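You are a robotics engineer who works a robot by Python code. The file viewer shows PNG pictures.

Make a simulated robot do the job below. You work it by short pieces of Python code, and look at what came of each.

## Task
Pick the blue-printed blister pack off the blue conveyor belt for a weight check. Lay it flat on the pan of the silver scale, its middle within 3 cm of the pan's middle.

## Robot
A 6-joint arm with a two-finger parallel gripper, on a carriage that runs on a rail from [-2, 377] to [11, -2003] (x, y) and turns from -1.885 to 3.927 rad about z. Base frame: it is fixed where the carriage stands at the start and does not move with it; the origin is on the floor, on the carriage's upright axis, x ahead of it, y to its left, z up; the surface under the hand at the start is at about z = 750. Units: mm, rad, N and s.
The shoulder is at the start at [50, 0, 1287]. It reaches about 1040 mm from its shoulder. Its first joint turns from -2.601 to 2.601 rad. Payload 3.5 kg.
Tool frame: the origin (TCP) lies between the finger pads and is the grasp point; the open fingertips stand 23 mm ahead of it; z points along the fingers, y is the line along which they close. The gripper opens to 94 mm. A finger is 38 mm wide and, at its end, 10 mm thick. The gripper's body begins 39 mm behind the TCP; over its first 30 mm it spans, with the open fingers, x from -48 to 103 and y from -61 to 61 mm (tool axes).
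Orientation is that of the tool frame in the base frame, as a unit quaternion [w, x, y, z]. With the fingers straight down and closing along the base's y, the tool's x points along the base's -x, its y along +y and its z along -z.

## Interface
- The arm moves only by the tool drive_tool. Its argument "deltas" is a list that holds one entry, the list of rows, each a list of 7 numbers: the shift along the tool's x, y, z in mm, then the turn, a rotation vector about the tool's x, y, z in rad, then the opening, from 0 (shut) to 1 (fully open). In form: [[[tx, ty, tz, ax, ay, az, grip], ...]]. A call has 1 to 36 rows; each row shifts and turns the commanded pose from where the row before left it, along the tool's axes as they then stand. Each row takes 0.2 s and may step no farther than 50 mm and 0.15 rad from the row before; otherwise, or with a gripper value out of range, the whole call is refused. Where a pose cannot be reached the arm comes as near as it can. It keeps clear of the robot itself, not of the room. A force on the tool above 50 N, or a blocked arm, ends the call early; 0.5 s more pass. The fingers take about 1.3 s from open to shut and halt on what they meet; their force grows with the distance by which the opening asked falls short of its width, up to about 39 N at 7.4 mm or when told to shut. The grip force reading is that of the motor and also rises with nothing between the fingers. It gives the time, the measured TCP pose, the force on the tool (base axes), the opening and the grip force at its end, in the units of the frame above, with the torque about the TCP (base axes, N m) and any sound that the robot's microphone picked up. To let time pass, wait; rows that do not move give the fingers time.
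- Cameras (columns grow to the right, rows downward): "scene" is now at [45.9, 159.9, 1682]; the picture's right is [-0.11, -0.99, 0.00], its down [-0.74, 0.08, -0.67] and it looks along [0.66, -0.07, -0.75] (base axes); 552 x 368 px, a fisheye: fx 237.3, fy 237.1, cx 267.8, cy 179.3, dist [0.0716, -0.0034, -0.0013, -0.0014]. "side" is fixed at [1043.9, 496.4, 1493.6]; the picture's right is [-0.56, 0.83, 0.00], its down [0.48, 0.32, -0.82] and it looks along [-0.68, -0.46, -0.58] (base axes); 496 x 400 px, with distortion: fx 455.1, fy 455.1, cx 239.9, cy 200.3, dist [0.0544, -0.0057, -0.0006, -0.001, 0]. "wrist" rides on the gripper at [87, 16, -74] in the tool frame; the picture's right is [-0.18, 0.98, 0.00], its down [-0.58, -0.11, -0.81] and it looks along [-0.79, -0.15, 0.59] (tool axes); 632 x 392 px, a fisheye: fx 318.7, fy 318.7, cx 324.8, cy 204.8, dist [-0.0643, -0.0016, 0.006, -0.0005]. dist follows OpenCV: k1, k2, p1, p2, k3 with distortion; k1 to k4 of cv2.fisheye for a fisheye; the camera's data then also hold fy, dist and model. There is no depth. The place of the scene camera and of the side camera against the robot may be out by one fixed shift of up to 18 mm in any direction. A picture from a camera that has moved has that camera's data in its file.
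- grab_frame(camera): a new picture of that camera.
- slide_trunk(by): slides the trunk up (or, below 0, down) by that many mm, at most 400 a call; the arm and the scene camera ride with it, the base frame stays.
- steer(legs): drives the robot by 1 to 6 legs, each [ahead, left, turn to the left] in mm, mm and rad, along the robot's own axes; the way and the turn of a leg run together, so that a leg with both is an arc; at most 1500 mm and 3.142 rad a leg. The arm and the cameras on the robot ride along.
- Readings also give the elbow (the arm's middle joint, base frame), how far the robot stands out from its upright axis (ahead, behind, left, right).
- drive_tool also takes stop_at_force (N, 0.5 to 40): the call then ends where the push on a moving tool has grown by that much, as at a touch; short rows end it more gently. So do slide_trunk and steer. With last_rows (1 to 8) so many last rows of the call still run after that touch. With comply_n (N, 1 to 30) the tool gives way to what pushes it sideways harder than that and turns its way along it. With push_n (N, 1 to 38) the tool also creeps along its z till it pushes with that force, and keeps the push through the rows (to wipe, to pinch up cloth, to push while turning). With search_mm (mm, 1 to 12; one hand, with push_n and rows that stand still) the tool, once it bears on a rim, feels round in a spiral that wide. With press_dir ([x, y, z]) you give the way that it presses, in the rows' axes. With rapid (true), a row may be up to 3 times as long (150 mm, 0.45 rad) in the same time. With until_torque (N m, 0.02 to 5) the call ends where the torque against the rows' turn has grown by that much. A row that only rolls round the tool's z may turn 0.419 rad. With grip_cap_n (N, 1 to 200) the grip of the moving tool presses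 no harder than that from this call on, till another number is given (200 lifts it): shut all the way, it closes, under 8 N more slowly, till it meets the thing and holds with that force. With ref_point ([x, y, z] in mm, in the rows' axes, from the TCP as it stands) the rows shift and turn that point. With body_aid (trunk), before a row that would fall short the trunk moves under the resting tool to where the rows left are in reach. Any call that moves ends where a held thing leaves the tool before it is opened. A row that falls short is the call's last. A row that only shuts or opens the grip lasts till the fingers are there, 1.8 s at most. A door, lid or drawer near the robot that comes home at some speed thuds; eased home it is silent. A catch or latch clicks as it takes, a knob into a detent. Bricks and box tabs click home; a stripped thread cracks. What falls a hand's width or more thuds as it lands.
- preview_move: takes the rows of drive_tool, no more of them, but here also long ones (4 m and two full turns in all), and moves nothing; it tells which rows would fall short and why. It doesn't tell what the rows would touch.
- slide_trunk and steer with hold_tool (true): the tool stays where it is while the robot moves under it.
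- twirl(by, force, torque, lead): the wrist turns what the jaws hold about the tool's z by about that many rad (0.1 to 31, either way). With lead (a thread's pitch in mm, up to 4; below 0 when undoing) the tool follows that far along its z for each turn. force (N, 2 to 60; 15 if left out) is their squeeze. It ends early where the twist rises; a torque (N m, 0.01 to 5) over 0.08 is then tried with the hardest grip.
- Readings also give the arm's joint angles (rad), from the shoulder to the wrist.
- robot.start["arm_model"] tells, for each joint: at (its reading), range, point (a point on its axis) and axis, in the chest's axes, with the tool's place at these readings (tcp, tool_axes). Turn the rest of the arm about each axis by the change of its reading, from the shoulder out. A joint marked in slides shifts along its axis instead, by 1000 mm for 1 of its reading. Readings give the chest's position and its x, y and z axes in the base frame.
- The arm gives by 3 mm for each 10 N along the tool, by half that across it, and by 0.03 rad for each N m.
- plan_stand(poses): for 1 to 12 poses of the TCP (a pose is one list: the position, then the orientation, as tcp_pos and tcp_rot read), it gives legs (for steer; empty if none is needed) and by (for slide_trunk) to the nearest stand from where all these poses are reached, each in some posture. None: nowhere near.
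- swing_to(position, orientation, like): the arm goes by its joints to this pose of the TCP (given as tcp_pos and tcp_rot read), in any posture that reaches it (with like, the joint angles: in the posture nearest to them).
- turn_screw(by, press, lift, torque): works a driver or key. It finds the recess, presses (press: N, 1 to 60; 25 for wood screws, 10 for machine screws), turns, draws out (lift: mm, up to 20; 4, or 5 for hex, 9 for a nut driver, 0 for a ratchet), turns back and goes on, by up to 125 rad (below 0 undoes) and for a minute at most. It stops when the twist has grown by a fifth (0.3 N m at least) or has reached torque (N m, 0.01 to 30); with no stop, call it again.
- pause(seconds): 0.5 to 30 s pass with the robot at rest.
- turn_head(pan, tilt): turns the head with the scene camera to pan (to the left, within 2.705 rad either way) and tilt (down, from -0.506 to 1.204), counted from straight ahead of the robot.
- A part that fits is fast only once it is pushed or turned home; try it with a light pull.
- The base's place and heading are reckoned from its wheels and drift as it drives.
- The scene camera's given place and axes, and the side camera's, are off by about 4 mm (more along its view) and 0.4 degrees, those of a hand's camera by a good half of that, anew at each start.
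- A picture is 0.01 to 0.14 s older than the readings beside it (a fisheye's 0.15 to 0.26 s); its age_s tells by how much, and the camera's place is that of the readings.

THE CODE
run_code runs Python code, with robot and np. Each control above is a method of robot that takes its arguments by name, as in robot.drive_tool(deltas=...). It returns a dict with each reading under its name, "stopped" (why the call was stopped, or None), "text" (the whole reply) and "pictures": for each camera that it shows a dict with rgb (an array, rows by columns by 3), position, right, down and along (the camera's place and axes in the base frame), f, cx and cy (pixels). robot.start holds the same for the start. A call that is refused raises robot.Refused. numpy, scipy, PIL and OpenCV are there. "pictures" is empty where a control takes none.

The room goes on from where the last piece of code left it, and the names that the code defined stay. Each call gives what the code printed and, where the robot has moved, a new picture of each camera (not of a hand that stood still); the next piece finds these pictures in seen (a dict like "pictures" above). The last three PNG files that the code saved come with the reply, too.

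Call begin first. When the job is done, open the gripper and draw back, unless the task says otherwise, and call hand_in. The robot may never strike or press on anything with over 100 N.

Request:
begin()

```text
The code runs in /workdir/runs/start0.
clock: 0.0
tcp_pos: [296.9, 398.3, 1116.5]
tcp_rot: [-0.001, 0.0, 1.0, 0.001]
ft_force: [-0.2, 0.7, -0.1]
moment: [-0.03, 0.02, 0.03]
width: 94.0
finger_force: 0.0
joint angles: [-1.018, 0.0, 0.035, 0.035, 0.0, -1.571, 1.018]
elbow: [245.1, 313.7, 1288.5]
trunk travel left (down, up): [-812.0, 158.0]
robot x, y, heading: [-2.9, 1.7, 0.007]
stands out: [347.0, 218.0, 587.0, 2214.0]
chest position: [-0.2, 0.0, 1288.0]
chest axes: [[1.0, 0.0, 0.0], [0.0, 1.0, 0.0], [0.0, 0.0, 1.0]]
head pan, tilt: [-0.11, 0.841]
at 0 s; pictures: scene, wrist, side
```

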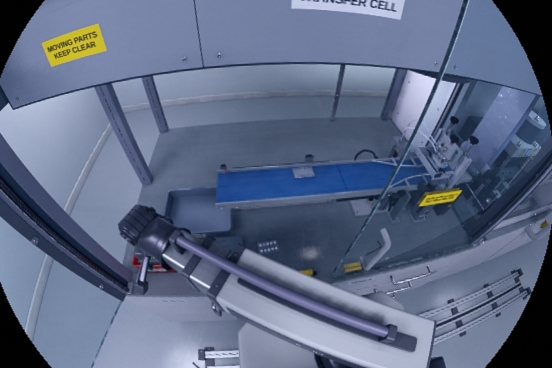

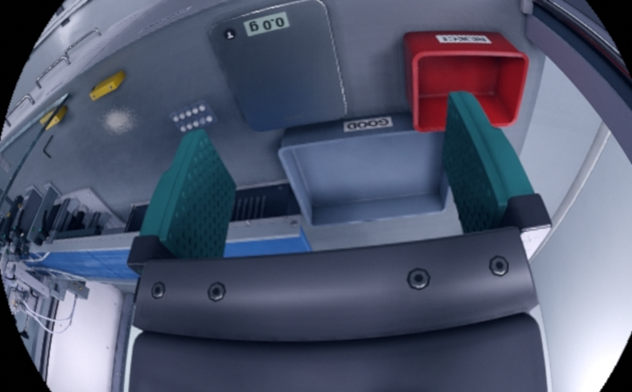

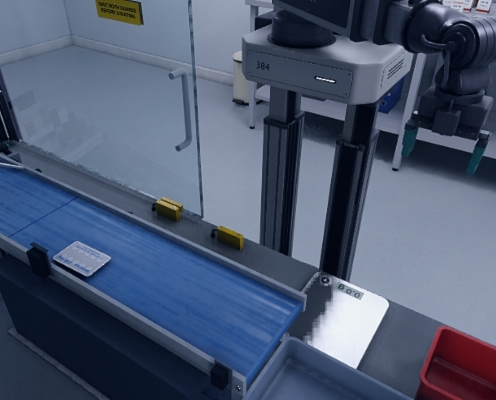

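```python
from PIL import Image
import cv2, json
S=robot.start
print(S.keys())
for k,v in S['pictures'].items():
    print(k,{a:(b if a!='rgb' else b.shape) for a,b in v.items()})
print(S['arm_model'])
def up(p,name,box=None,s=3):
    im=Image.fromarray(p['rgb'])
    if box: im=im.crop(box)
    im=im.resize((int(im.width*s),int(im.height*s)),Image.BICUBIC); im.save(name)
up(S['pictures']['scene'],'a.png',s=2.5)
up(S['pictures']['side'],'b.png',s=2.5)
up(S['pictures']['wrist'],'c.png',s=2.2)
```

```text
dict_keys(['stopped', 'text', 'clock', 'tcp_pos', 'tcp_rot', 'ft_force', 'moment', 'width', 'finger_force', 'joint angles', 'elbow', 'trunk travel left (down, up)', 'robot x, y, heading', 'stands out', 'chest position', 'chest axes', 'head pan, tilt', 'pictures', 'arm_model'])
scene {'position': array([  45.9,  159.9, 1682. ]), 'right': array([-0.1101, -0.9939,  0.    ]), 'down': array([-0.7406,  0.082 , -0.667 ]), 'along': array([ 0.6629, -0.0734, -0.7451]), 'f': 237.3, 'cx': 267.8, 'cy': 179.3, 'fy': 237.1, 'dist': array([ 0.0716, -0.0034, -0.0013, -0.0014]), 'model': 'fisheye', 'age_s': 0.219, 'rgb': (368, 552, 3)}
wrist {'position': array([ 209.6,  414.7, 1189.5]), 'right': array([1.854e-01, 9.827e-01, 3.000e-04]), 'down': array([ 0.5805, -0.1097,  0.8069]), 'along': array([ 0.7929, -0.1494, -0.5908]), 'f': 318.7, 'cx': 324.8, 'cy': 204.8, 'fy': 318.7, 'dist': array([-0.0643, -0.0016,  0.006 , -0.0005]), 'model': 'fisheye', 'age_s': 0.17, 'rgb': (392, 632, 3)}
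side {'position': array([1043.9,  496.4, 1493.6]), 'right': array([-0.5586,  0.8295,  0.    ]), 'down': array([ 0.4772,  0.3214, -0.8179]), 'along': array([-0.6784, -0.4569, -0.5754]), 'f': 455.1, 'cx': 239.9, 'cy': 200.3, 'fy': 455.1, 'dist': array([ 0.0544, -0.0057, -0.0006, -0.001 ,  0.    ]), 'model': 'radial', 'age_s': 0.055, 'rgb': (400, 496, 3)}
{'at': [-1.0184, 0.0, 0.03491, 0.03491, 0.0, -1.57062, 1.01823], 'range': [[-2.56563, 2.56563], [0.0, 0.0], [0.0, 0.24435], [0.0, 0.24435], [-2.86234, 2.86234], [-2.00713, 2.00713], [-3.00197, 3.00197]], 'point': [[50.0, 0.0, -110.0], [50.0, 0.0, 0.0], [215.2, 268.0, 0.0], [244.0, 314.7, 0.0], [244.0, 314.7, 0.0], [296.5, 399.8, 0.0], [296.5, 399.9, -65.0]], 'axis': [[0.0, 0.0, -1.0], [0.0, 0.0, 0.0], [0.5248, 0.8513, 0.0], [0.5248, 0.8513, 0.0], [0.5248, 0.8513, 0.0], [0.8512, -0.5248, 0.0001], [0.0001, 0.0001, -1.0]], 'slides': [False, False, True, True, False, False, False], 'tcp': [296.5, 399.9, -172.0], 'tool_axes': [[-1.0, -0.0001, -0.0001], [0.0, 1.0, 0.0001], [0.0001, 0.0001, -1.0]]}
at 0 s; pictures: a.png, b.png, c.png
```

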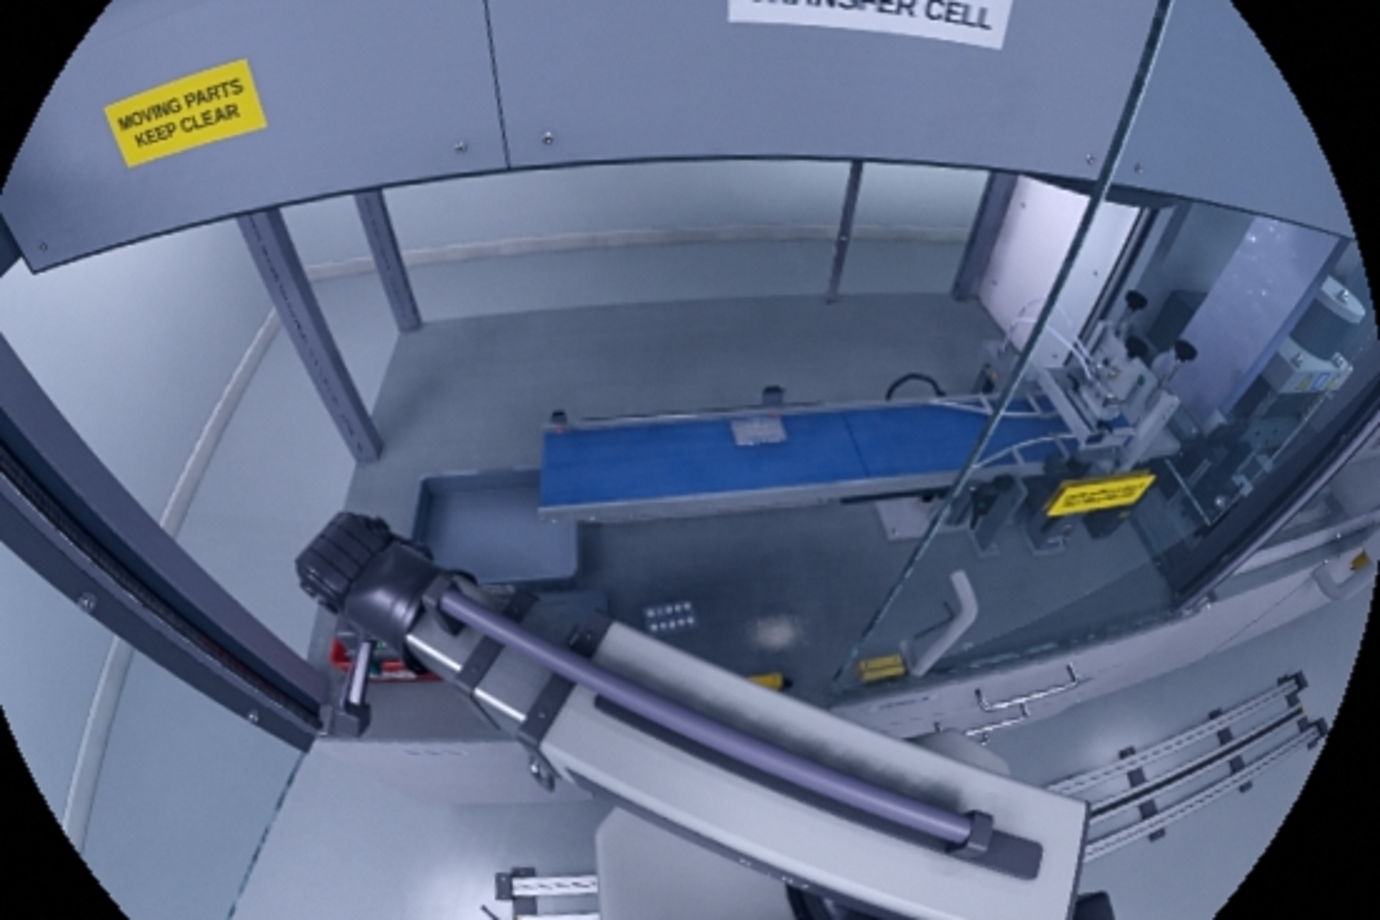

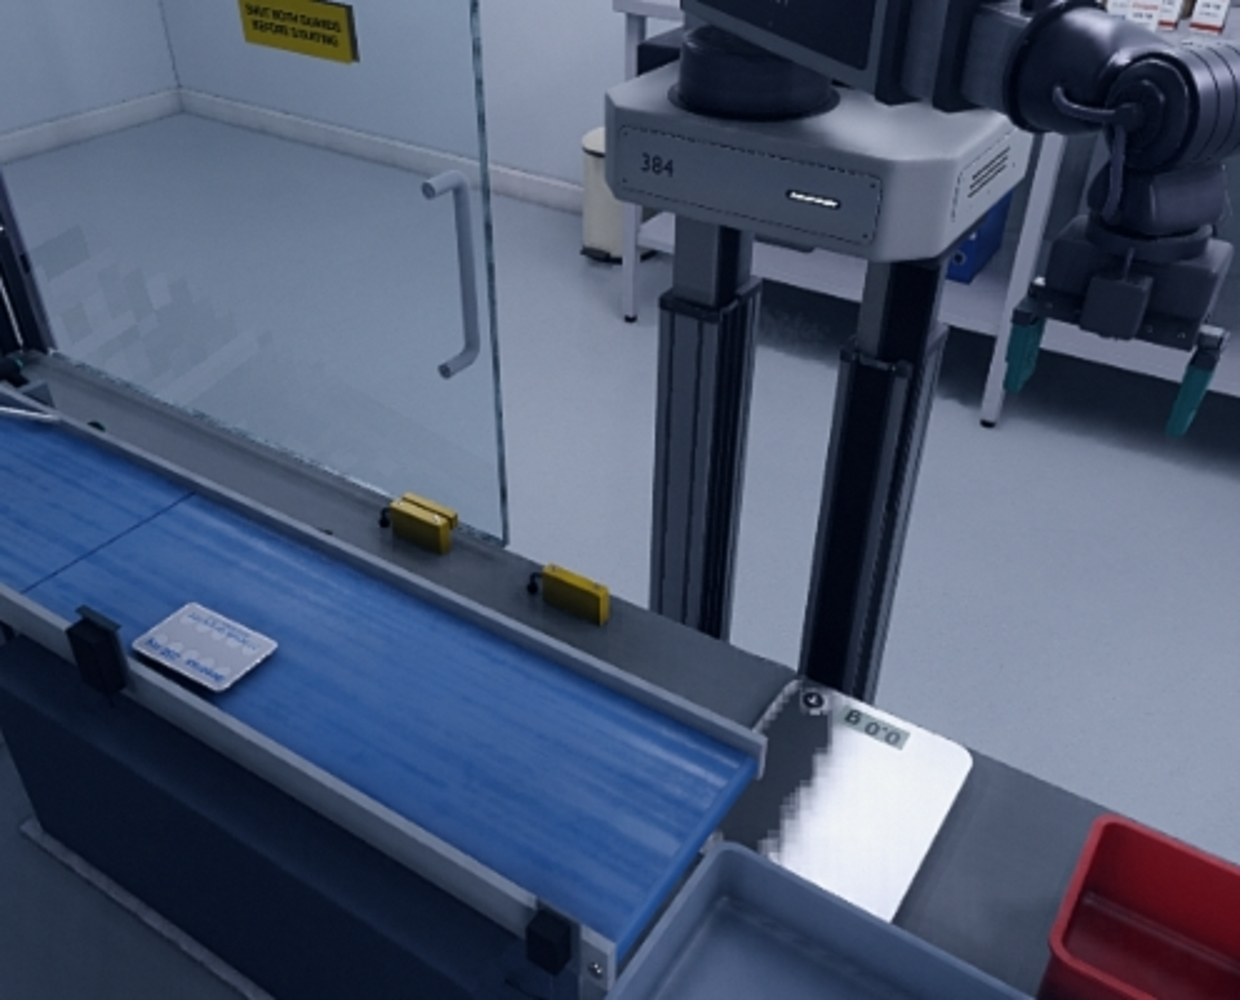

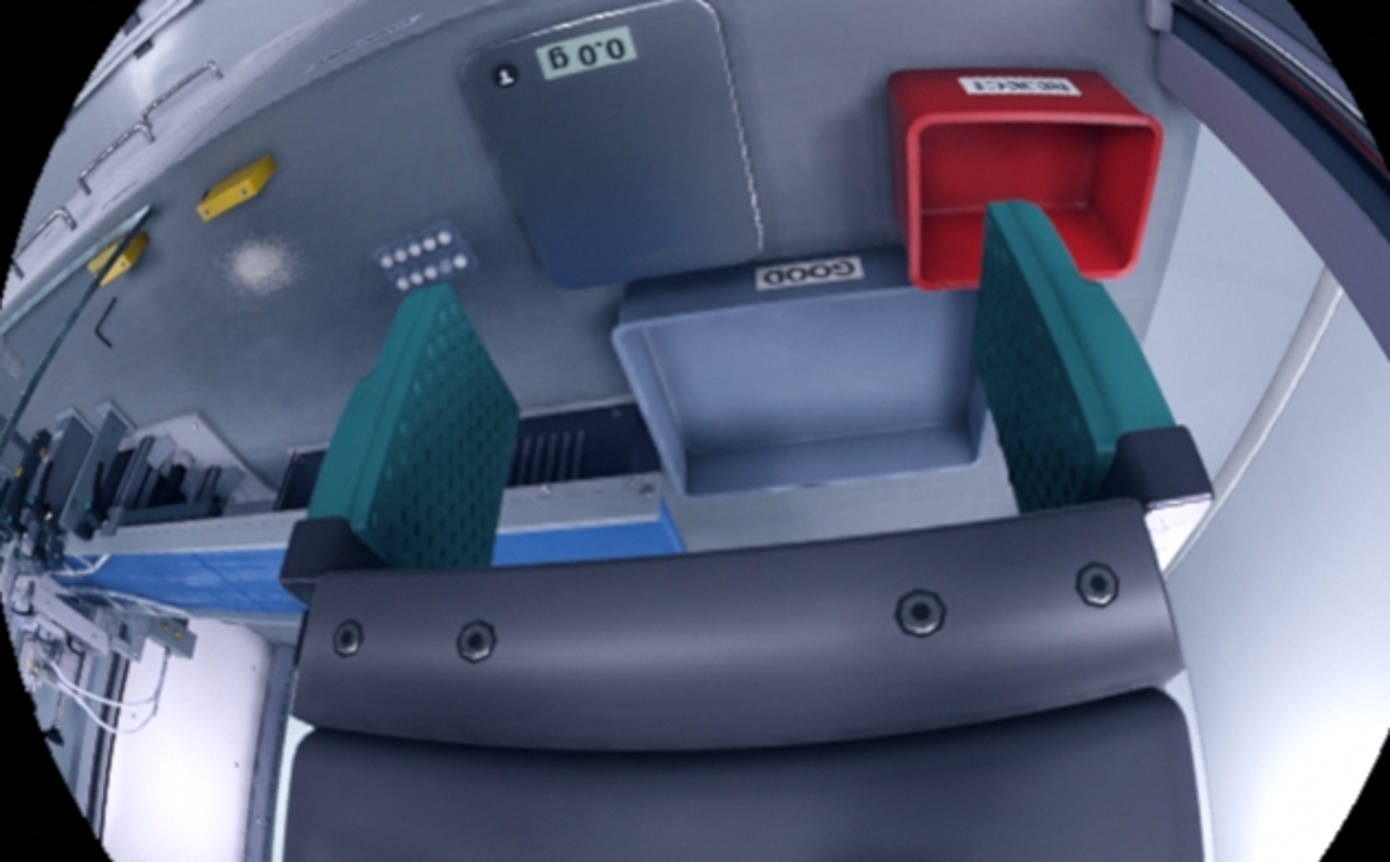

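```python
from scipy.spatial.transform import Rotation as R
def ray(p,u,v):
    K=np.array([[p['f'],0,p['cx']],[0,p.get('fy',p['f']),p['cy']],[0,0,1.]])
    pt=np.array([[[u,v]]],float)
    if p['model']=='fisheye':
        x=(u-p['cx'])/p['f']; y=(v-p['cy'])/p['fy']; rd=np.hypot(x,y); k=p['dist']; th=rd
        for _ in range(30):
            th-= (th*(1+k[0]*th**2+k[1]*th**4+k[2]*th**6+k[3]*th**8)-rd)/(1+3*k[0]*th**2+5*k[1]*th**4+7*k[2]*th**6+9*k[3]*th**8)
        c=np.array([np.sin(th)*x/max(rd,1e-9),np.sin(th)*y/max(rd,1e-9),np.cos(th)])
    else:
        q=cv2.undistortPoints(pt,K,np.array(p['dist']))[0,0]; c=np.array([q[0],q[1],1.])
    d=c[0]*p['right']+c[1]*p['down']+c[2]*p['along']
    return np.array(p['position'],float),d/np.linalg.norm(d)
def proj(p,P):
    d=np.array(P,float)-p['position']; c=np.array([d@p['right'],d@p['down'],d@p['along']]); k=p['dist']
    if p['model']=='fisheye':
        r=np.hypot(c[0],c[1]); th=np.arctan2(r,c[2]); rd=th*(1+k[0]*th**2+k[1]*th**4+k[2]*th**6+k[3]*th**8)
        return np.array([p['cx']+p['f']*rd*c[0]/r,p['cy']+p['fy']*rd*c[1]/r])
    K=np.array([[p['f'],0,p['cx']],[0,p['fy'],p['cy']],[0,0,1.]])
    return cv2.projectPoints(c[None],np.zeros(3),np.zeros(3),K,np.array(k))[0][0,0]
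def onz(p,u,v,z):
    o,d=ray(p,u,v); return o+d*(z-o[2])/d[2]
def tri(*obs):
    A=np.zeros((3,3));b=np.zeros(3);rs=[ray(*o) for o in obs]
    for o,d in rs:
        M=np.eye(3)-np.outer(d,d);A+=M;b+=M@o
    P=np.linalg.solve(A,b)
    return P.round(1),[round(float(np.linalg.norm(np.cross(P-o,d))),1) for o,d in rs]
P0=S['pictures']
def q(u,v,s): return ((u+.5)/s-.5,(v+.5)/s-.5)
sc,sd,wr=P0['scene'],P0['side'],P0['wrist']
print('pack',tri((sc,*q(759,431,2.5)),(sd,*q(205,646,2.5))))
print('belt near end',tri((sc,*q(541,507,2.5)),(sd,*q(755,768,2.5))))
print('belt far end',tri((sc,*q(545,434,2.5)),(sd,*q(620,958,2.5))))
print('scale T',tri((wr,*q(505,76,2.2)),(sd,*q(813,700,2.5))))
print('scale disp',tri((wr,*q(586,52,2.2)),(sd,*q(874,728,2.5))))
print('yellow',tri((wr,*q(237,192,2.2)),(sd,*q(577,578,2.5))))
print('glass bottom',tri((sc,*q(835,690,2.5)),(sd,*q(506,543,2.5))))
r=robot.pause(seconds=1.0)
a=robot.grab_frame(camera='side'); print(a['text'])
up(a['pictures']['side'],'a.png',box=(20,210,150,310),s=8)
up(sd,'b.png',box=(20,210,150,310),s=8)
```

```text
pack (array([709.1, -61.2, 959.9]), [3.9, 3.9])
belt near end (array([593.8, 302.6, 955.4]), [4.6, 4.6])
belt far end (array([747.6, 302.2, 954.8]), [6.1, 6.1])
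scale T (array([344.3, 251.5, 775. ]), [1.8, 1.8])
scale disp (array([343.6, 307.4, 773.5]), [1.0, 1.0])
yellow (array([343.3,   2.1, 791. ]), [8.3, 8.3])
glass bottom (array([ 312.9, -124.2,  774.1]), [8.0, 8.0])
taken
at 1 s; pictures: scene, wrist, side, a.png, b.png
```

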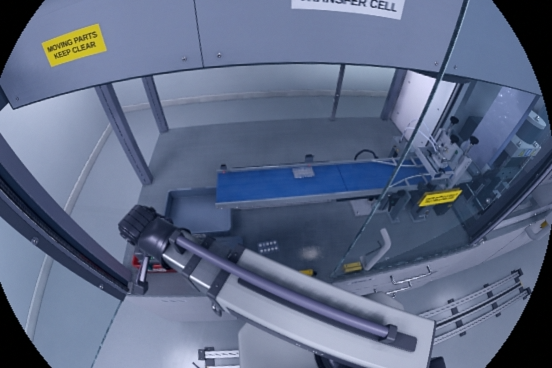

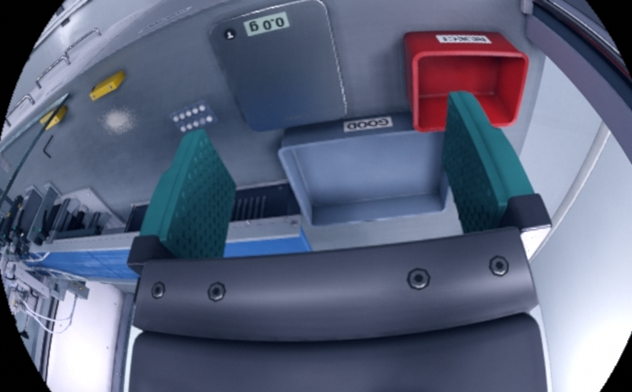

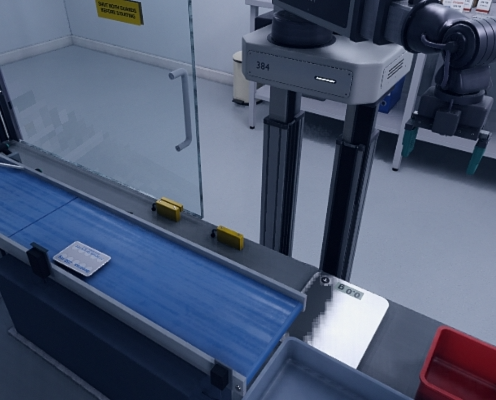

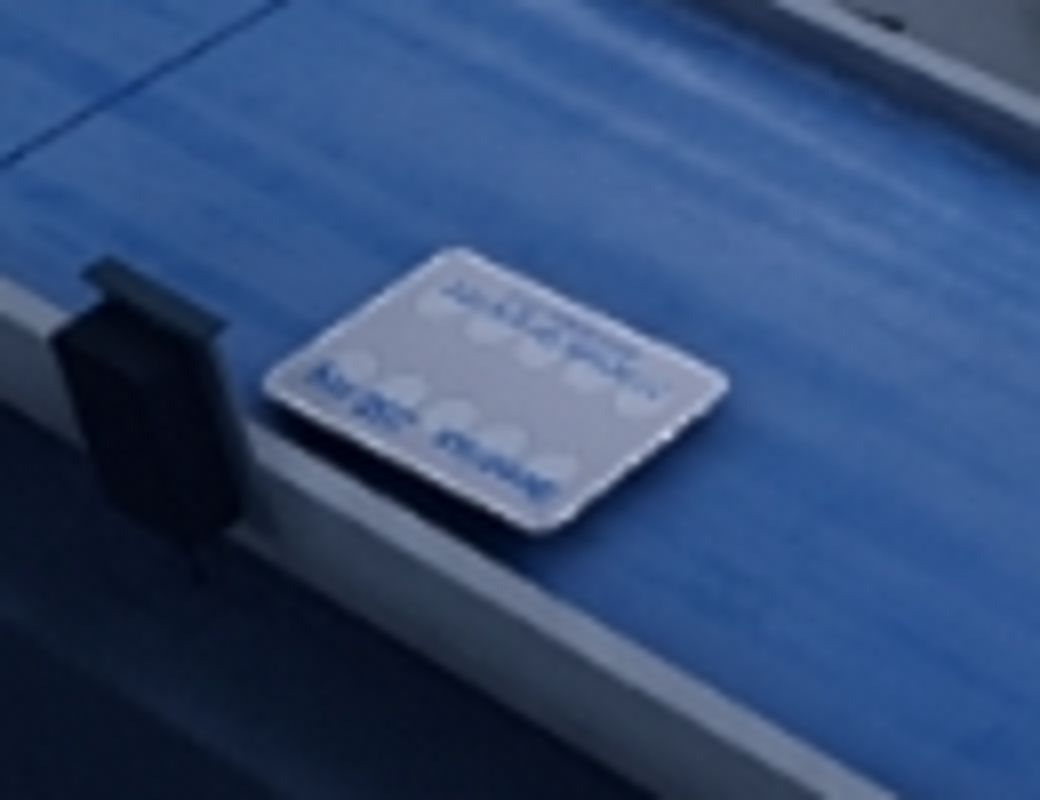

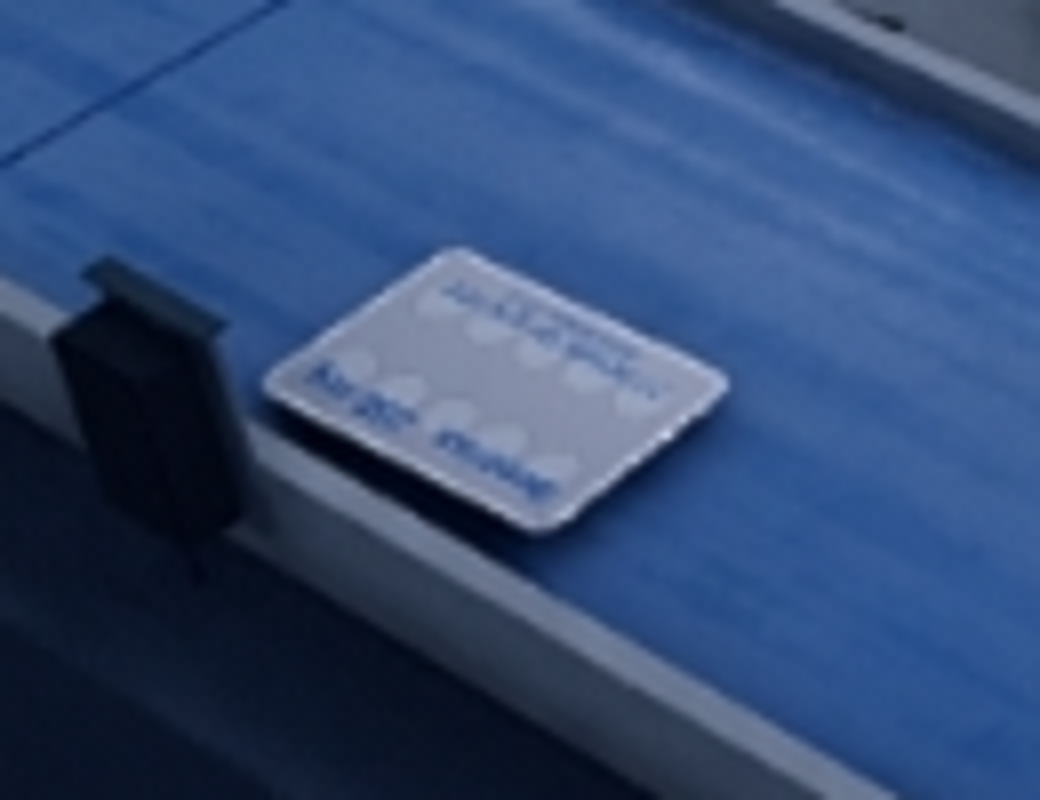

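```python
def qq(u,v,s,o): return ((u+.5)/s-.5+o[0],(v+.5)/s-.5+o[1])
for z in (950,960):
    C=[onz(sd,*qq(u,v,8,(20,210)),z) for u,v in [(455,241),(738,383),(540,540),(255,385)]]
    print(z,np.round(C,1),[round(np.linalg.norm(C[i]-C[(i+1)%4]),1) for i in range(4)])
# header lower edge in scene: assume plane x
def onx(p,u,v,x):
    o,d=ray(p,u,v); return o+d*(x-o[0])/d[0]
for x in (290,310,330):
  print(x,[onx(sc,*q(u,v,2.5),x).round() for u,v in [(35,270),(508,168),(860,160),(1100,195),(1340,238)]])
  print('glass edge',[onx(sc,*q(u,v,2.5),x).round() for u,v in [(835,690),(960,480),(1100,195),(1165,5)]])
  print('glass edge side',[onx(sd,*q(u,v,2.5),x).round() for u,v in [(506,543),(475,5)]])
print('table corners',[onz(sc,*q(u,v,2.5),750).round() for u,v in [(330,735),(520,740),(370,460),(405,330),(830,300),(965,298)]])
print('scale',[onz(wr,*q(u,v,2.2),773).round() for u,v in [(460,58),(712,-8),(768,255),(560,292)]])
print('scale side',[onz(sd,*q(u,v,2.5),773).round() for u,v in [(800,675),(978,752),(890,920)]])
up(sc,'a.png',box=(200,130,400,230),s=7)
```

```text
950 [[ 674.8 -113.8  950. ]
 [ 672.9  -24.2  950. ]
 [ 729.1  -22.   950. ]
 [ 731.  -110.6  950. ]] [np.float64(89.6), np.float64(56.3), np.float64(88.6), np.float64(56.3)]
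960 [[ 681.6 -102.6  960. ]
 [ 679.7  -14.6  960. ]
 [ 734.9  -12.5  960. ]
 [ 736.8  -99.4  960. ]] [np.float64(88.0), np.float64(55.3), np.float64(86.9), np.float64(55.2)]
290 [array([ 290.,  472., 1592.]), array([ 290.,  201., 1591.]), array([ 290.,   48., 1589.]), array([ 290.,  -97., 1582.]), array([ 290., -382., 1586.])]
glass edge [array([ 290., -103.,  863.]), array([ 290.,  -94., 1343.]), array([ 290.,  -97., 1582.]), array([ 290.,  -97., 1687.])]
glass edge side [array([ 290., -134.,  751.]), array([ 290., -132., 1290.])]
310 [array([ 310.,  498., 1585.]), array([ 310.,  204., 1584.]), array([ 310.,   39., 1582.]), array([ 310., -118., 1574.]), array([ 310., -426., 1578.])]
glass edge [array([ 310., -125.,  796.]), array([ 310., -115., 1316.]), array([ 310., -118., 1574.]), array([ 310., -118., 1687.])]
glass edge side [array([ 310., -117.,  771.]), array([ 310., -115., 1295.])]
330 [array([ 330.,  524., 1577.]), array([ 330.,  207., 1576.]), array([ 330.,   30., 1574.]), array([ 330., -139., 1566.]), array([ 330., -470., 1570.])]
glass edge [array([ 330., -147.,  729.]), array([ 330., -136., 1288.]), array([ 330., -139., 1566.]), array([ 330., -139., 1687.])]
glass edge side [array([ 330., -101.,  791.]), array([ 330.,  -98., 1301.])]
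table corners [array([308., 694., 750.]), array([298., 367., 750.]), array([916., 735., 750.]), array([1399.,  754.,  750.]), array([1392., -448.,  750.]), array([1393., -896.,  750.])]
scale [array([321., 228., 773.]), array([320., 392., 773.]), array([533., 394., 773.]), array([536., 228., 773.])]
scale side [array([320., 226., 773.]), array([320., 388., 773.]), array([511., 389., 773.])]
at 1 s; pictures: a.png
```

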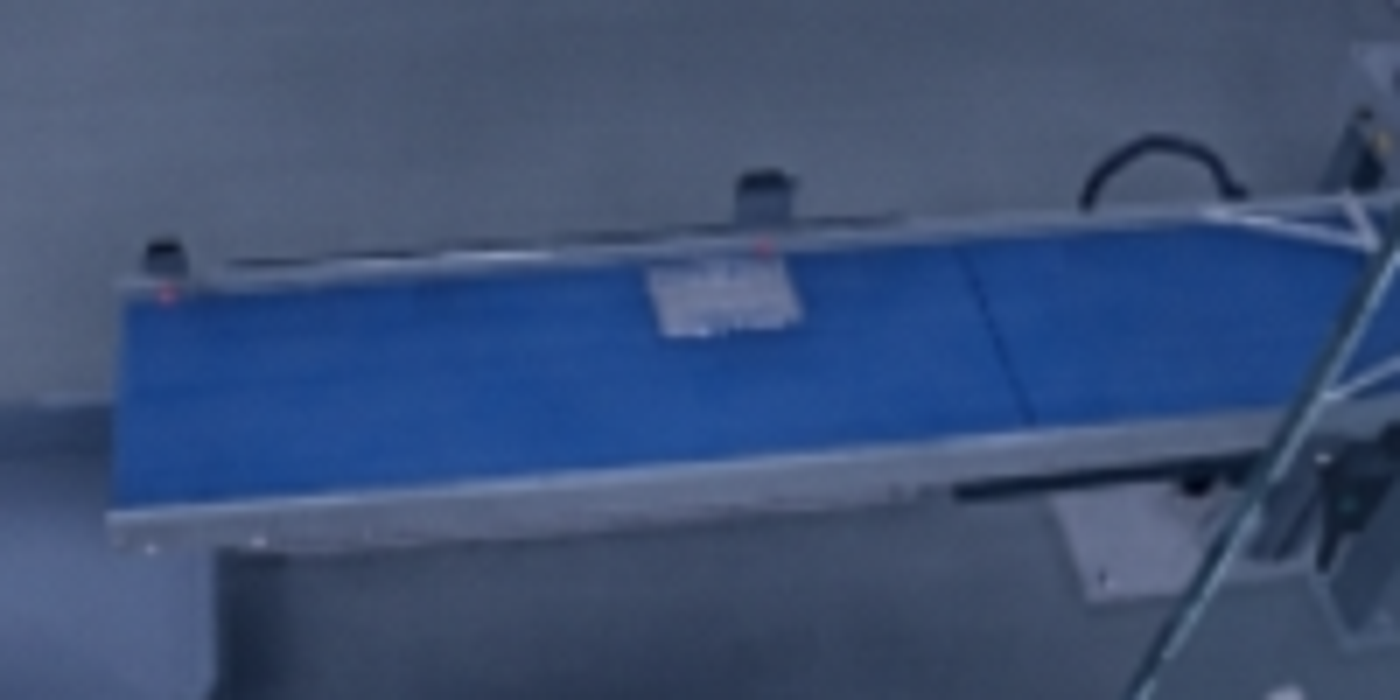

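```python
cur={'r':r}
def Rq(qw): return R.from_quat([qw[1],qw[2],qw[3],qw[0]])
DOWN=R.from_matrix(np.array([[-1,0,0],[0,1,0],[0,0,-1.]]))
def yaw(a): return R.from_rotvec([0,0,a])*DOWN
def rows_to(P,Rt=None,g=1.0,step=25,astep=0.08,frm=None):
    p0=np.array(cur['r']['tcp_pos'],float) if frm is None else np.array(frm[0],float)
    R0=Rq(cur['r']['tcp_rot']) if frm is None else frm[1]
    if Rt is None: Rt=R0
    d=np.array(P,float)-p0; rv=(R0.inv()*Rt).as_rotvec()
    n=int(max(1,np.ceil(np.linalg.norm(d)/step),np.ceil(np.linalg.norm(rv)/astep)))
    rows=[];Rc=R0
    for i in range(n):
        rows.append([*map(float,Rc.inv().apply(d/n)),*map(float,rv/n),float(g)]); Rc=Rc*R.from_rotvec(rv/n)
    return rows
def show(r):
    print({k:r.get(k) for k in ['stopped','clock','tcp_pos','tcp_rot','ft_force','moment','width','finger_force','joint angles','chest position','robot x, y, heading','stands out']})
def go(P,Rt=None,g=1.0,step=25,astep=0.08,**kw):
    r=robot.drive_tool(deltas=[rows_to(P,Rt,g,step,astep)],**kw); cur['r']=r; show(r); return r
print(robot.preview_move(deltas=[rows_to([480,230,1116],DOWN)])['text'])
r=go([480,230,1116],DOWN)
```

```text
every row is in reach
{'stopped': None, 'clock': 3.5, 'tcp_pos': [479.2, 233.3, 1114.9], 'tcp_rot': [-0.001, 0.0, 1.0, 0.002], 'ft_force': [-1.4, 0.6, -0.3], 'moment': [0.01, 0.02, -0.01], 'width': 94.0, 'finger_force': 0.1, 'joint angles': [-0.496, 0.0, 0.044, 0.044, 0.002, -1.571, 0.496], 'chest position': [-0.3, 0.1, 1288.0], 'robot x, y, heading': [-2.9, 1.7, 0.007], 'stands out': [530.0, 219.0, 587.0, 2214.0]}
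at 4 s; pictures: scene, wrist, side
```

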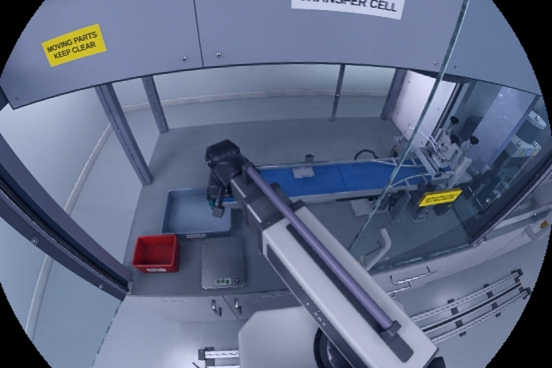

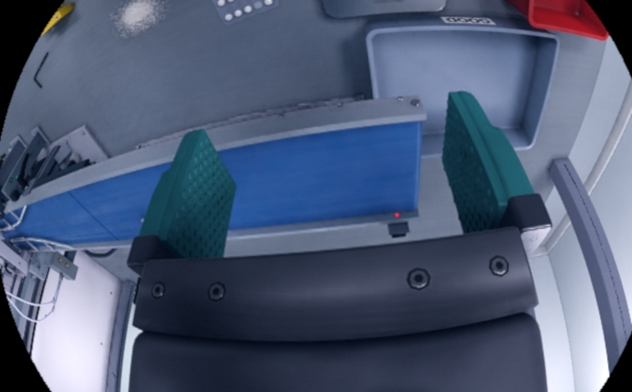

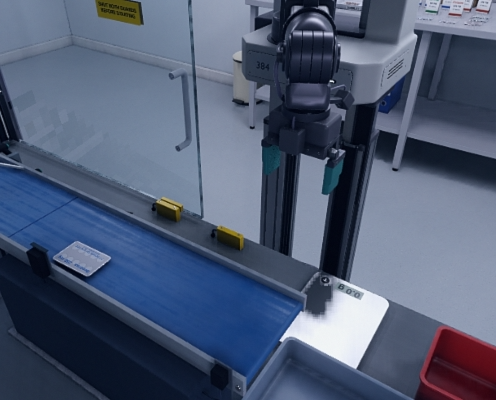

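```python
sc1=seen['scene']; wr1=seen['wrist']; sd1=seen['side']
r=robot.steer(legs=[[0,110,0]]); cur['r']=r; show(r)
print(robot.preview_move(deltas=[rows_to([640,-30,1100],DOWN)])['text'])
r=go([620,60,1100],DOWN)
```

```text
{'stopped': None, 'clock': 5.2, 'tcp_pos': [478.5, 342.3, 1115.8], 'tcp_rot': [-0.001, -0.001, 1.0, 0.001], 'ft_force': [0.6, -0.4, -0.4], 'moment': [0.05, 0.0, 0.01], 'width': 94.0, 'finger_force': 0.1, 'joint angles': [-0.497, 0.0, 0.044, 0.044, 0.0, -1.571, 0.497], 'chest position': [-1.5, 108.3, 1287.2], 'robot x, y, heading': [-0.4, 113.1, 0.001], 'stands out': [529.0, 219.0, 478.0, 2323.0]}
would fall short: row 3, 6, 10, 15 (row 3: the arm can't take that pose from this posture; short by 13.0 mm and 0.0 rad; no clear posture reaches the last pose from here; with body_aid the robot looks for a place from which the rows are in reach)
{'stopped': None, 'clock': 6.0, 'tcp_pos': [495.6, 312.5, 1114.7], 'tcp_rot': [0.001, -0.002, 1.0, 0.001], 'ft_force': [0.3, 0.5, -0.5], 'moment': [-0.02, -0.02, 0.0], 'width': 94.0, 'finger_force': 0.1, 'joint angles': [-0.422, 0.0, 0.044, 0.044, 0.0, -1.571, 0.422], 'chest position': [-0.4, 108.9, 1288.4], 'robot x, y, heading': [-0.4, 113.5, 0.001], 'stands out': [545.0, 219.0, 477.0, 2323.0]}
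at 6 s; pictures: scene, wrist, side
```

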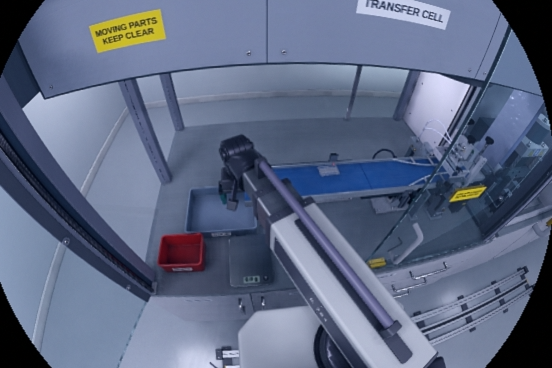

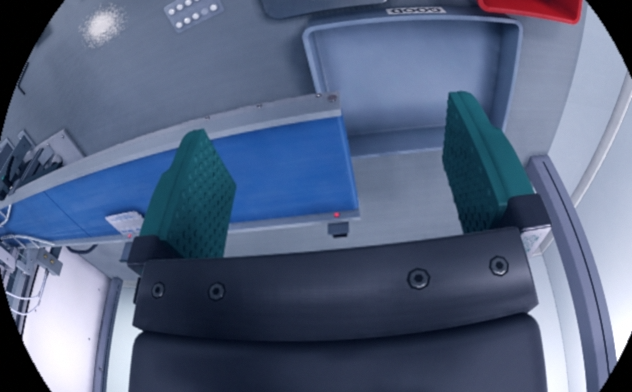

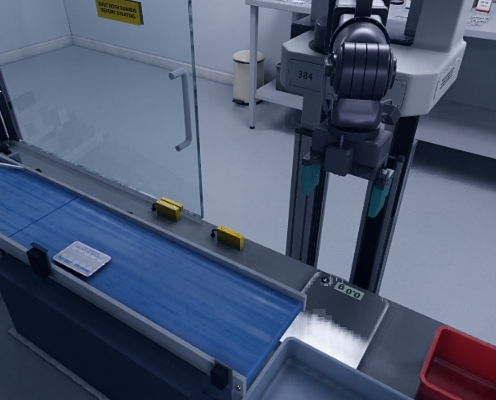

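```python
print(r['text'])
for P in ([620,60,1114.7],[520,280,1114.7],[495.6,312.5,1100],[495.6,312.5,1050],[620,312,1114.7]):
    print(P,robot.preview_move(deltas=[rows_to(P,DOWN)])['text'])
```

```text
clock: 6.0
tcp_pos: [495.6, 312.5, 1114.7]
tcp_rot: [0.001, -0.002, 1.0, 0.001]
ft_force: [0.3, 0.5, -0.5]
moment: [-0.02, -0.02, 0.0]
width: 94.0
finger_force: 0.1
joint angles: [-0.422, 0.0, 0.044, 0.044, 0.0, -1.571, 0.422]
elbow: [403.9, 271.2, 1285.1]
out of reach, approached as far as the arm can: row 2 (row 2: the arm can't take that pose from this posture; short by 13.0 mm and 0.0 rad)
joints allow a turn about the tool's z of: [2.443, -3.316]
trunk travel left (down, up): [-812.0, 158.0]
robot x, y, heading: [-0.4, 113.5, 0.001]
stands out: [545.0, 219.0, 477.0, 2323.0]
chest position: [-0.4, 108.9, 1288.4]
chest axes: [[1.0, 0.0023, 0.0], [-0.0023, 1.0, 0.0], [0.0, 0.0, 1.0]]
head pan, tilt: [-0.11, 0.841]
[620, 60, 1114.7] every row is in reach
[520, 280, 1114.7] every row is in reach
[495.6, 312.5, 1100] would fall short: row 1 (row 1: the arm can't take that pose from this posture; short by 14.0 mm and 0.0 rad; no clear posture reaches the last pose from here; with body_aid the robot looks for a place from which the rows are in reach)
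[495.6, 312.5, 1050] would fall short: row 1, 2, 3 (row 1: the arm can't take that pose from this posture; short by 21.0 mm and 0.0 rad; no clear posture reaches the last pose from here; with body_aid the robot looks for a place from which the rows are in reach)
[620, 312, 1114.7] every row is in reach
at 6 s; pictures: scene, wrist, side
```

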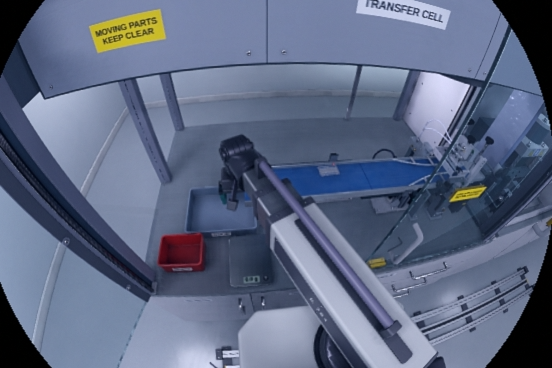

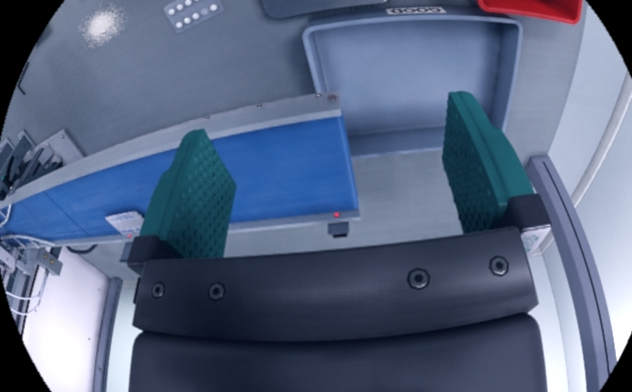

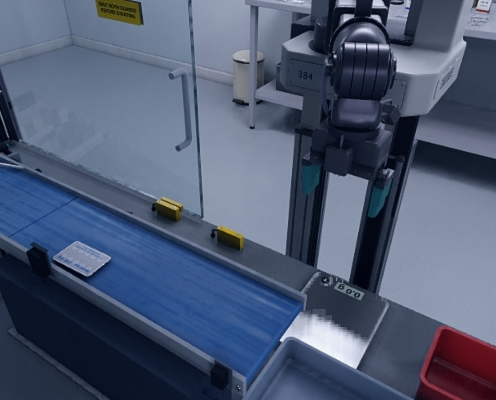

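```python
def goxy(x,y,Rt=DOWN,g=1.0,step=25,**kw):
    z=cur['r']['tcp_pos'][2]
    rows=rows_to([x,y,z],Rt,g,step)
    t=robot.preview_move(deltas=[rows])['text']
    if 'every row' not in t: print('PREVIEW',t); return None
    r=robot.drive_tool(deltas=[rows],**kw); cur['r']=r; show(r); return r
def trunk(by,**kw):
    r=robot.slide_trunk(by=float(by),**kw); cur['r']=r; show(r); return r
r=goxy(660,-40)
```

```text
PREVIEW would fall short: row 16 (row 16: the arm can't take that pose from this posture; short by 12.0 mm and 0.0 rad; another posture of the arm reaches the last pose; with body_aid the robot looks for a place from which the rows are in reach)
at 6 s; pictures: scene, wrist, side
```

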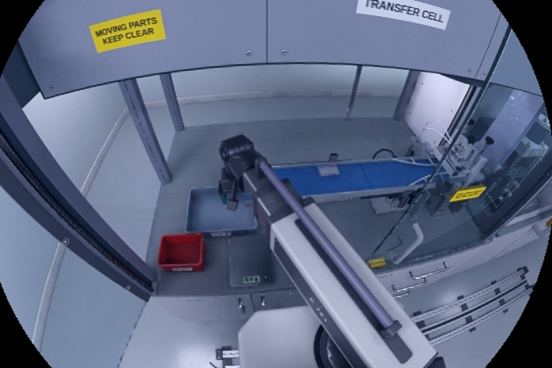

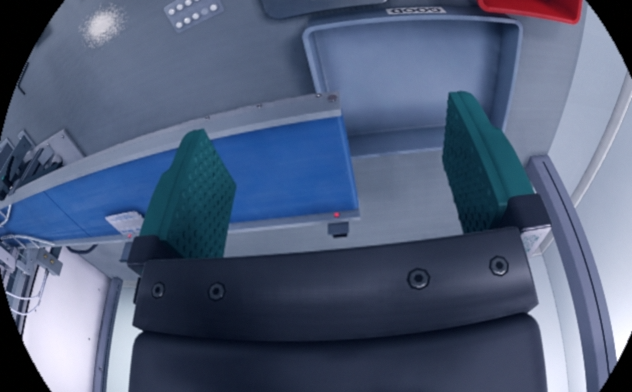

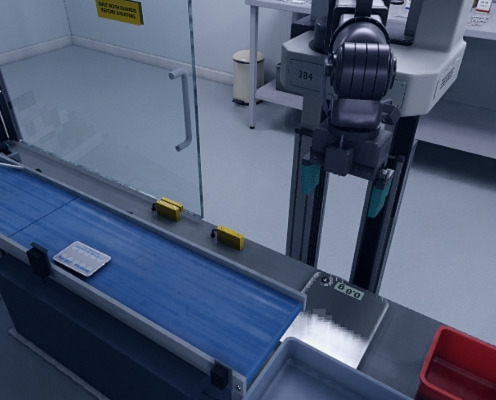

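```python
for z in (1112,1114,1114.7,1115.5,1116.4,1117.5,1119):
    print(z,robot.preview_move(deltas=[rows_to([660,-40,z],DOWN)])['text'][:150])
print(np.round(rows_to([660,-40,1114.7],DOWN)[:2],4))
```

```text
1112 every row is in reach
1114 would fall short: row 16 (row 16: the arm can't take that pose from this posture; short by 12.0 mm and 0.0 rad; another posture of the arm reaches the
1114.7 would fall short: row 16 (row 16: the arm can't take that pose from this posture; short by 12.0 mm and 0.0 rad; another posture of the arm reaches the
1115.5 would fall short: row 13 (row 13: the arm can't take that pose from this posture; short by 12.0 mm and 0.0 rad; no clear posture reaches the last pose
1116.4 would fall short: row 13 (row 13: the arm can't take that pose from this posture; short by 12.0 mm and 0.0 rad; no clear posture reaches the last pose
1117.5 would fall short: row 11, 16 (row 11: the arm can't take that pose from this posture; short by 24.0 mm and 0.0 rad; no clear posture reaches the last 
1119 would fall short: row 8, 14 (row 8: the arm can't take that pose from this posture; short by 25.0 mm and 0.0 rad; no clear posture reaches the last po
[[-1.01868e+01 -2.20721e+01 -2.36000e-02  1.00000e-04  1.00000e-04
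   2.00000e-04  1.00000e+00]
 [-1.01923e+01 -2.20696e+01 -2.22000e-02  1.00000e-04  1.00000e-04
   2.00000e-04  1.00000e+00]]
at 6 s; pictures: scene, wrist, side
```

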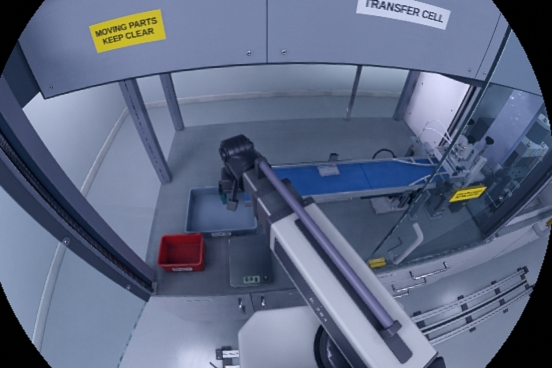

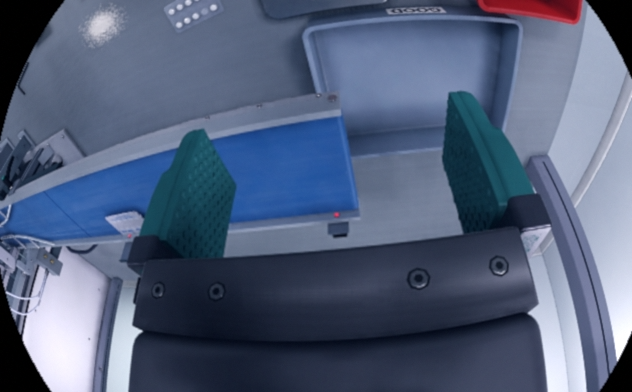

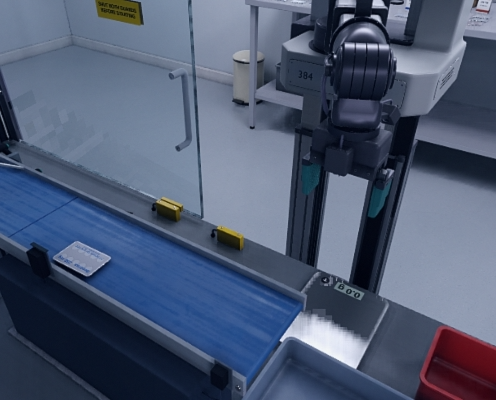

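```python
def goxy(x,y,Rt=DOWN,g=1.0,step=25,**kw):
    z=cur['r']['tcp_pos'][2]
    for dz in (0,-1,1,-2,2,-3,3,-4,4):
        rows=rows_to([x,y,z+dz],Rt,g,step)
        t=robot.preview_move(deltas=[rows])['text']
        if 'every row' in t: break
    else:
        print('PREVIEW',t); return None
    r=robot.drive_tool(deltas=[rows],**kw); cur['r']=r; print('dz',dz); show(r)
    if 'out of reach' in r['text']: print(r['text'])
    return r
r=goxy(660,-40)
```

```text
dz -1
{'stopped': None, 'clock': 9.6, 'tcp_pos': [660.5, -40.9, 1114.9], 'tcp_rot': [0.0, -0.001, 1.0, 0.002], 'ft_force': [-0.2, 0.0, -0.5], 'moment': [0.06, 0.0, -0.02], 'width': 94.0, 'finger_force': 0.1, 'joint angles': [0.244, 0.0, 0.113, 0.113, 0.002, -1.573, -0.244], 'chest position': [-0.3, 108.6, 1288.4], 'robot x, y, heading': [-0.4, 113.4, 0.001], 'stands out': [708.0, 218.0, 477.0, 2323.0]}
at 10 s; pictures: scene, wrist, side
```

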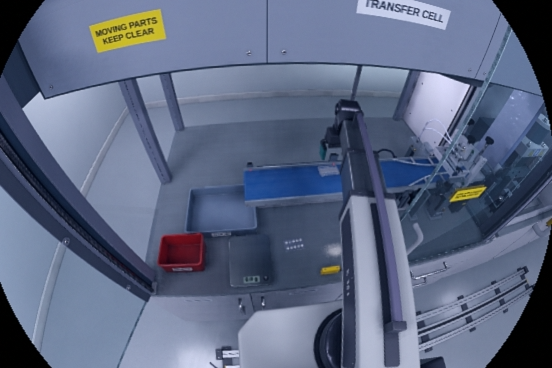

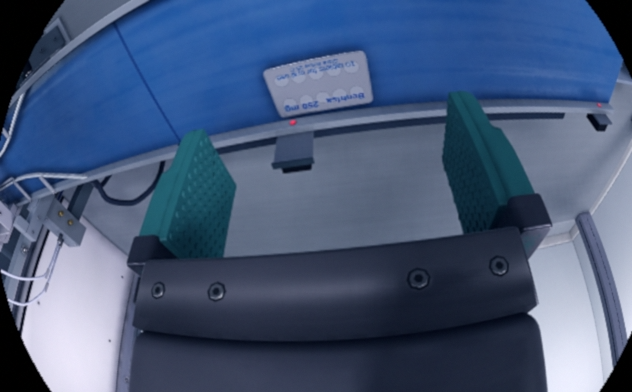

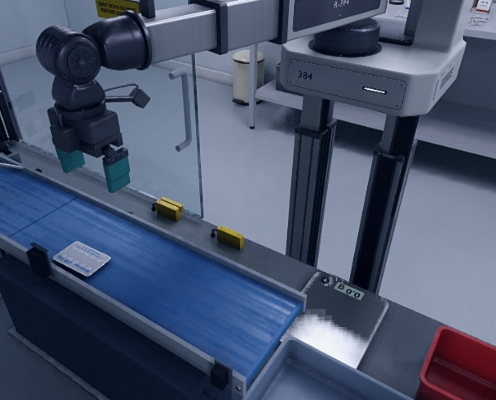

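```python
views=[seen['wrist']]
def wshot():
    robot.pause(seconds=0.5)
    return robot.grab_frame(camera='wrist')['pictures']['wrist']
r=trunk(-70); views.append(wshot())
r=goxy(700,-55); views.append(wshot())
for i,v in enumerate(views): print(v['position'],proj(v,[707,-57,958]))
up(views[0],'a.png',box=(240,30,400,190),s=6)
up(views[1],'b.png',s=2.2)
up(views[2],'c.png',s=2.2)
```

```text
{'stopped': None, 'clock': 11.0, 'tcp_pos': [659.6, -40.2, 1045.0], 'tcp_rot': [0.001, -0.001, 1.0, 0.001], 'ft_force': [0.8, -0.3, 0.5], 'moment': [0.03, 0.02, 0.02], 'width': 94.0, 'finger_force': 0.1, 'joint angles': [0.244, 0.0, 0.113, 0.113, 0.0, -1.571, -0.244], 'chest position': [0.3, 109.7, 1217.3], 'robot x, y, heading': [-0.4, 113.5, 0.001], 'stands out': [707.0, 219.0, 477.0, 2323.0]}
dz 0
{'stopped': None, 'clock': 12.4, 'tcp_pos': [698.3, -53.9, 1047.6], 'tcp_rot': [-0.001, 0.003, 1.0, -0.004], 'ft_force': [-0.7, 0.1, 0.6], 'moment': [-0.03, -0.02, 0.0], 'width': 94.0, 'finger_force': 0.1, 'joint angles': [0.25, 0.0, 0.134, 0.134, -0.009, -1.571, -0.239], 'chest position': [0.1, 109.3, 1218.1], 'robot x, y, heading': [-0.4, 113.5, 0.001], 'stands out': [746.0, 218.0, 477.0, 2323.0]}
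[ 573.9  -26.5 1189.2] [317.02932022  77.34317227]
[ 571.7  -25.3 1118.1] [315.08800056 133.56442985]
[ 611.8  -38.8 1119.3] [327.5456033   79.71568718]
at 13 s; pictures: scene, wrist, side, a.png, b.png, c.png
```

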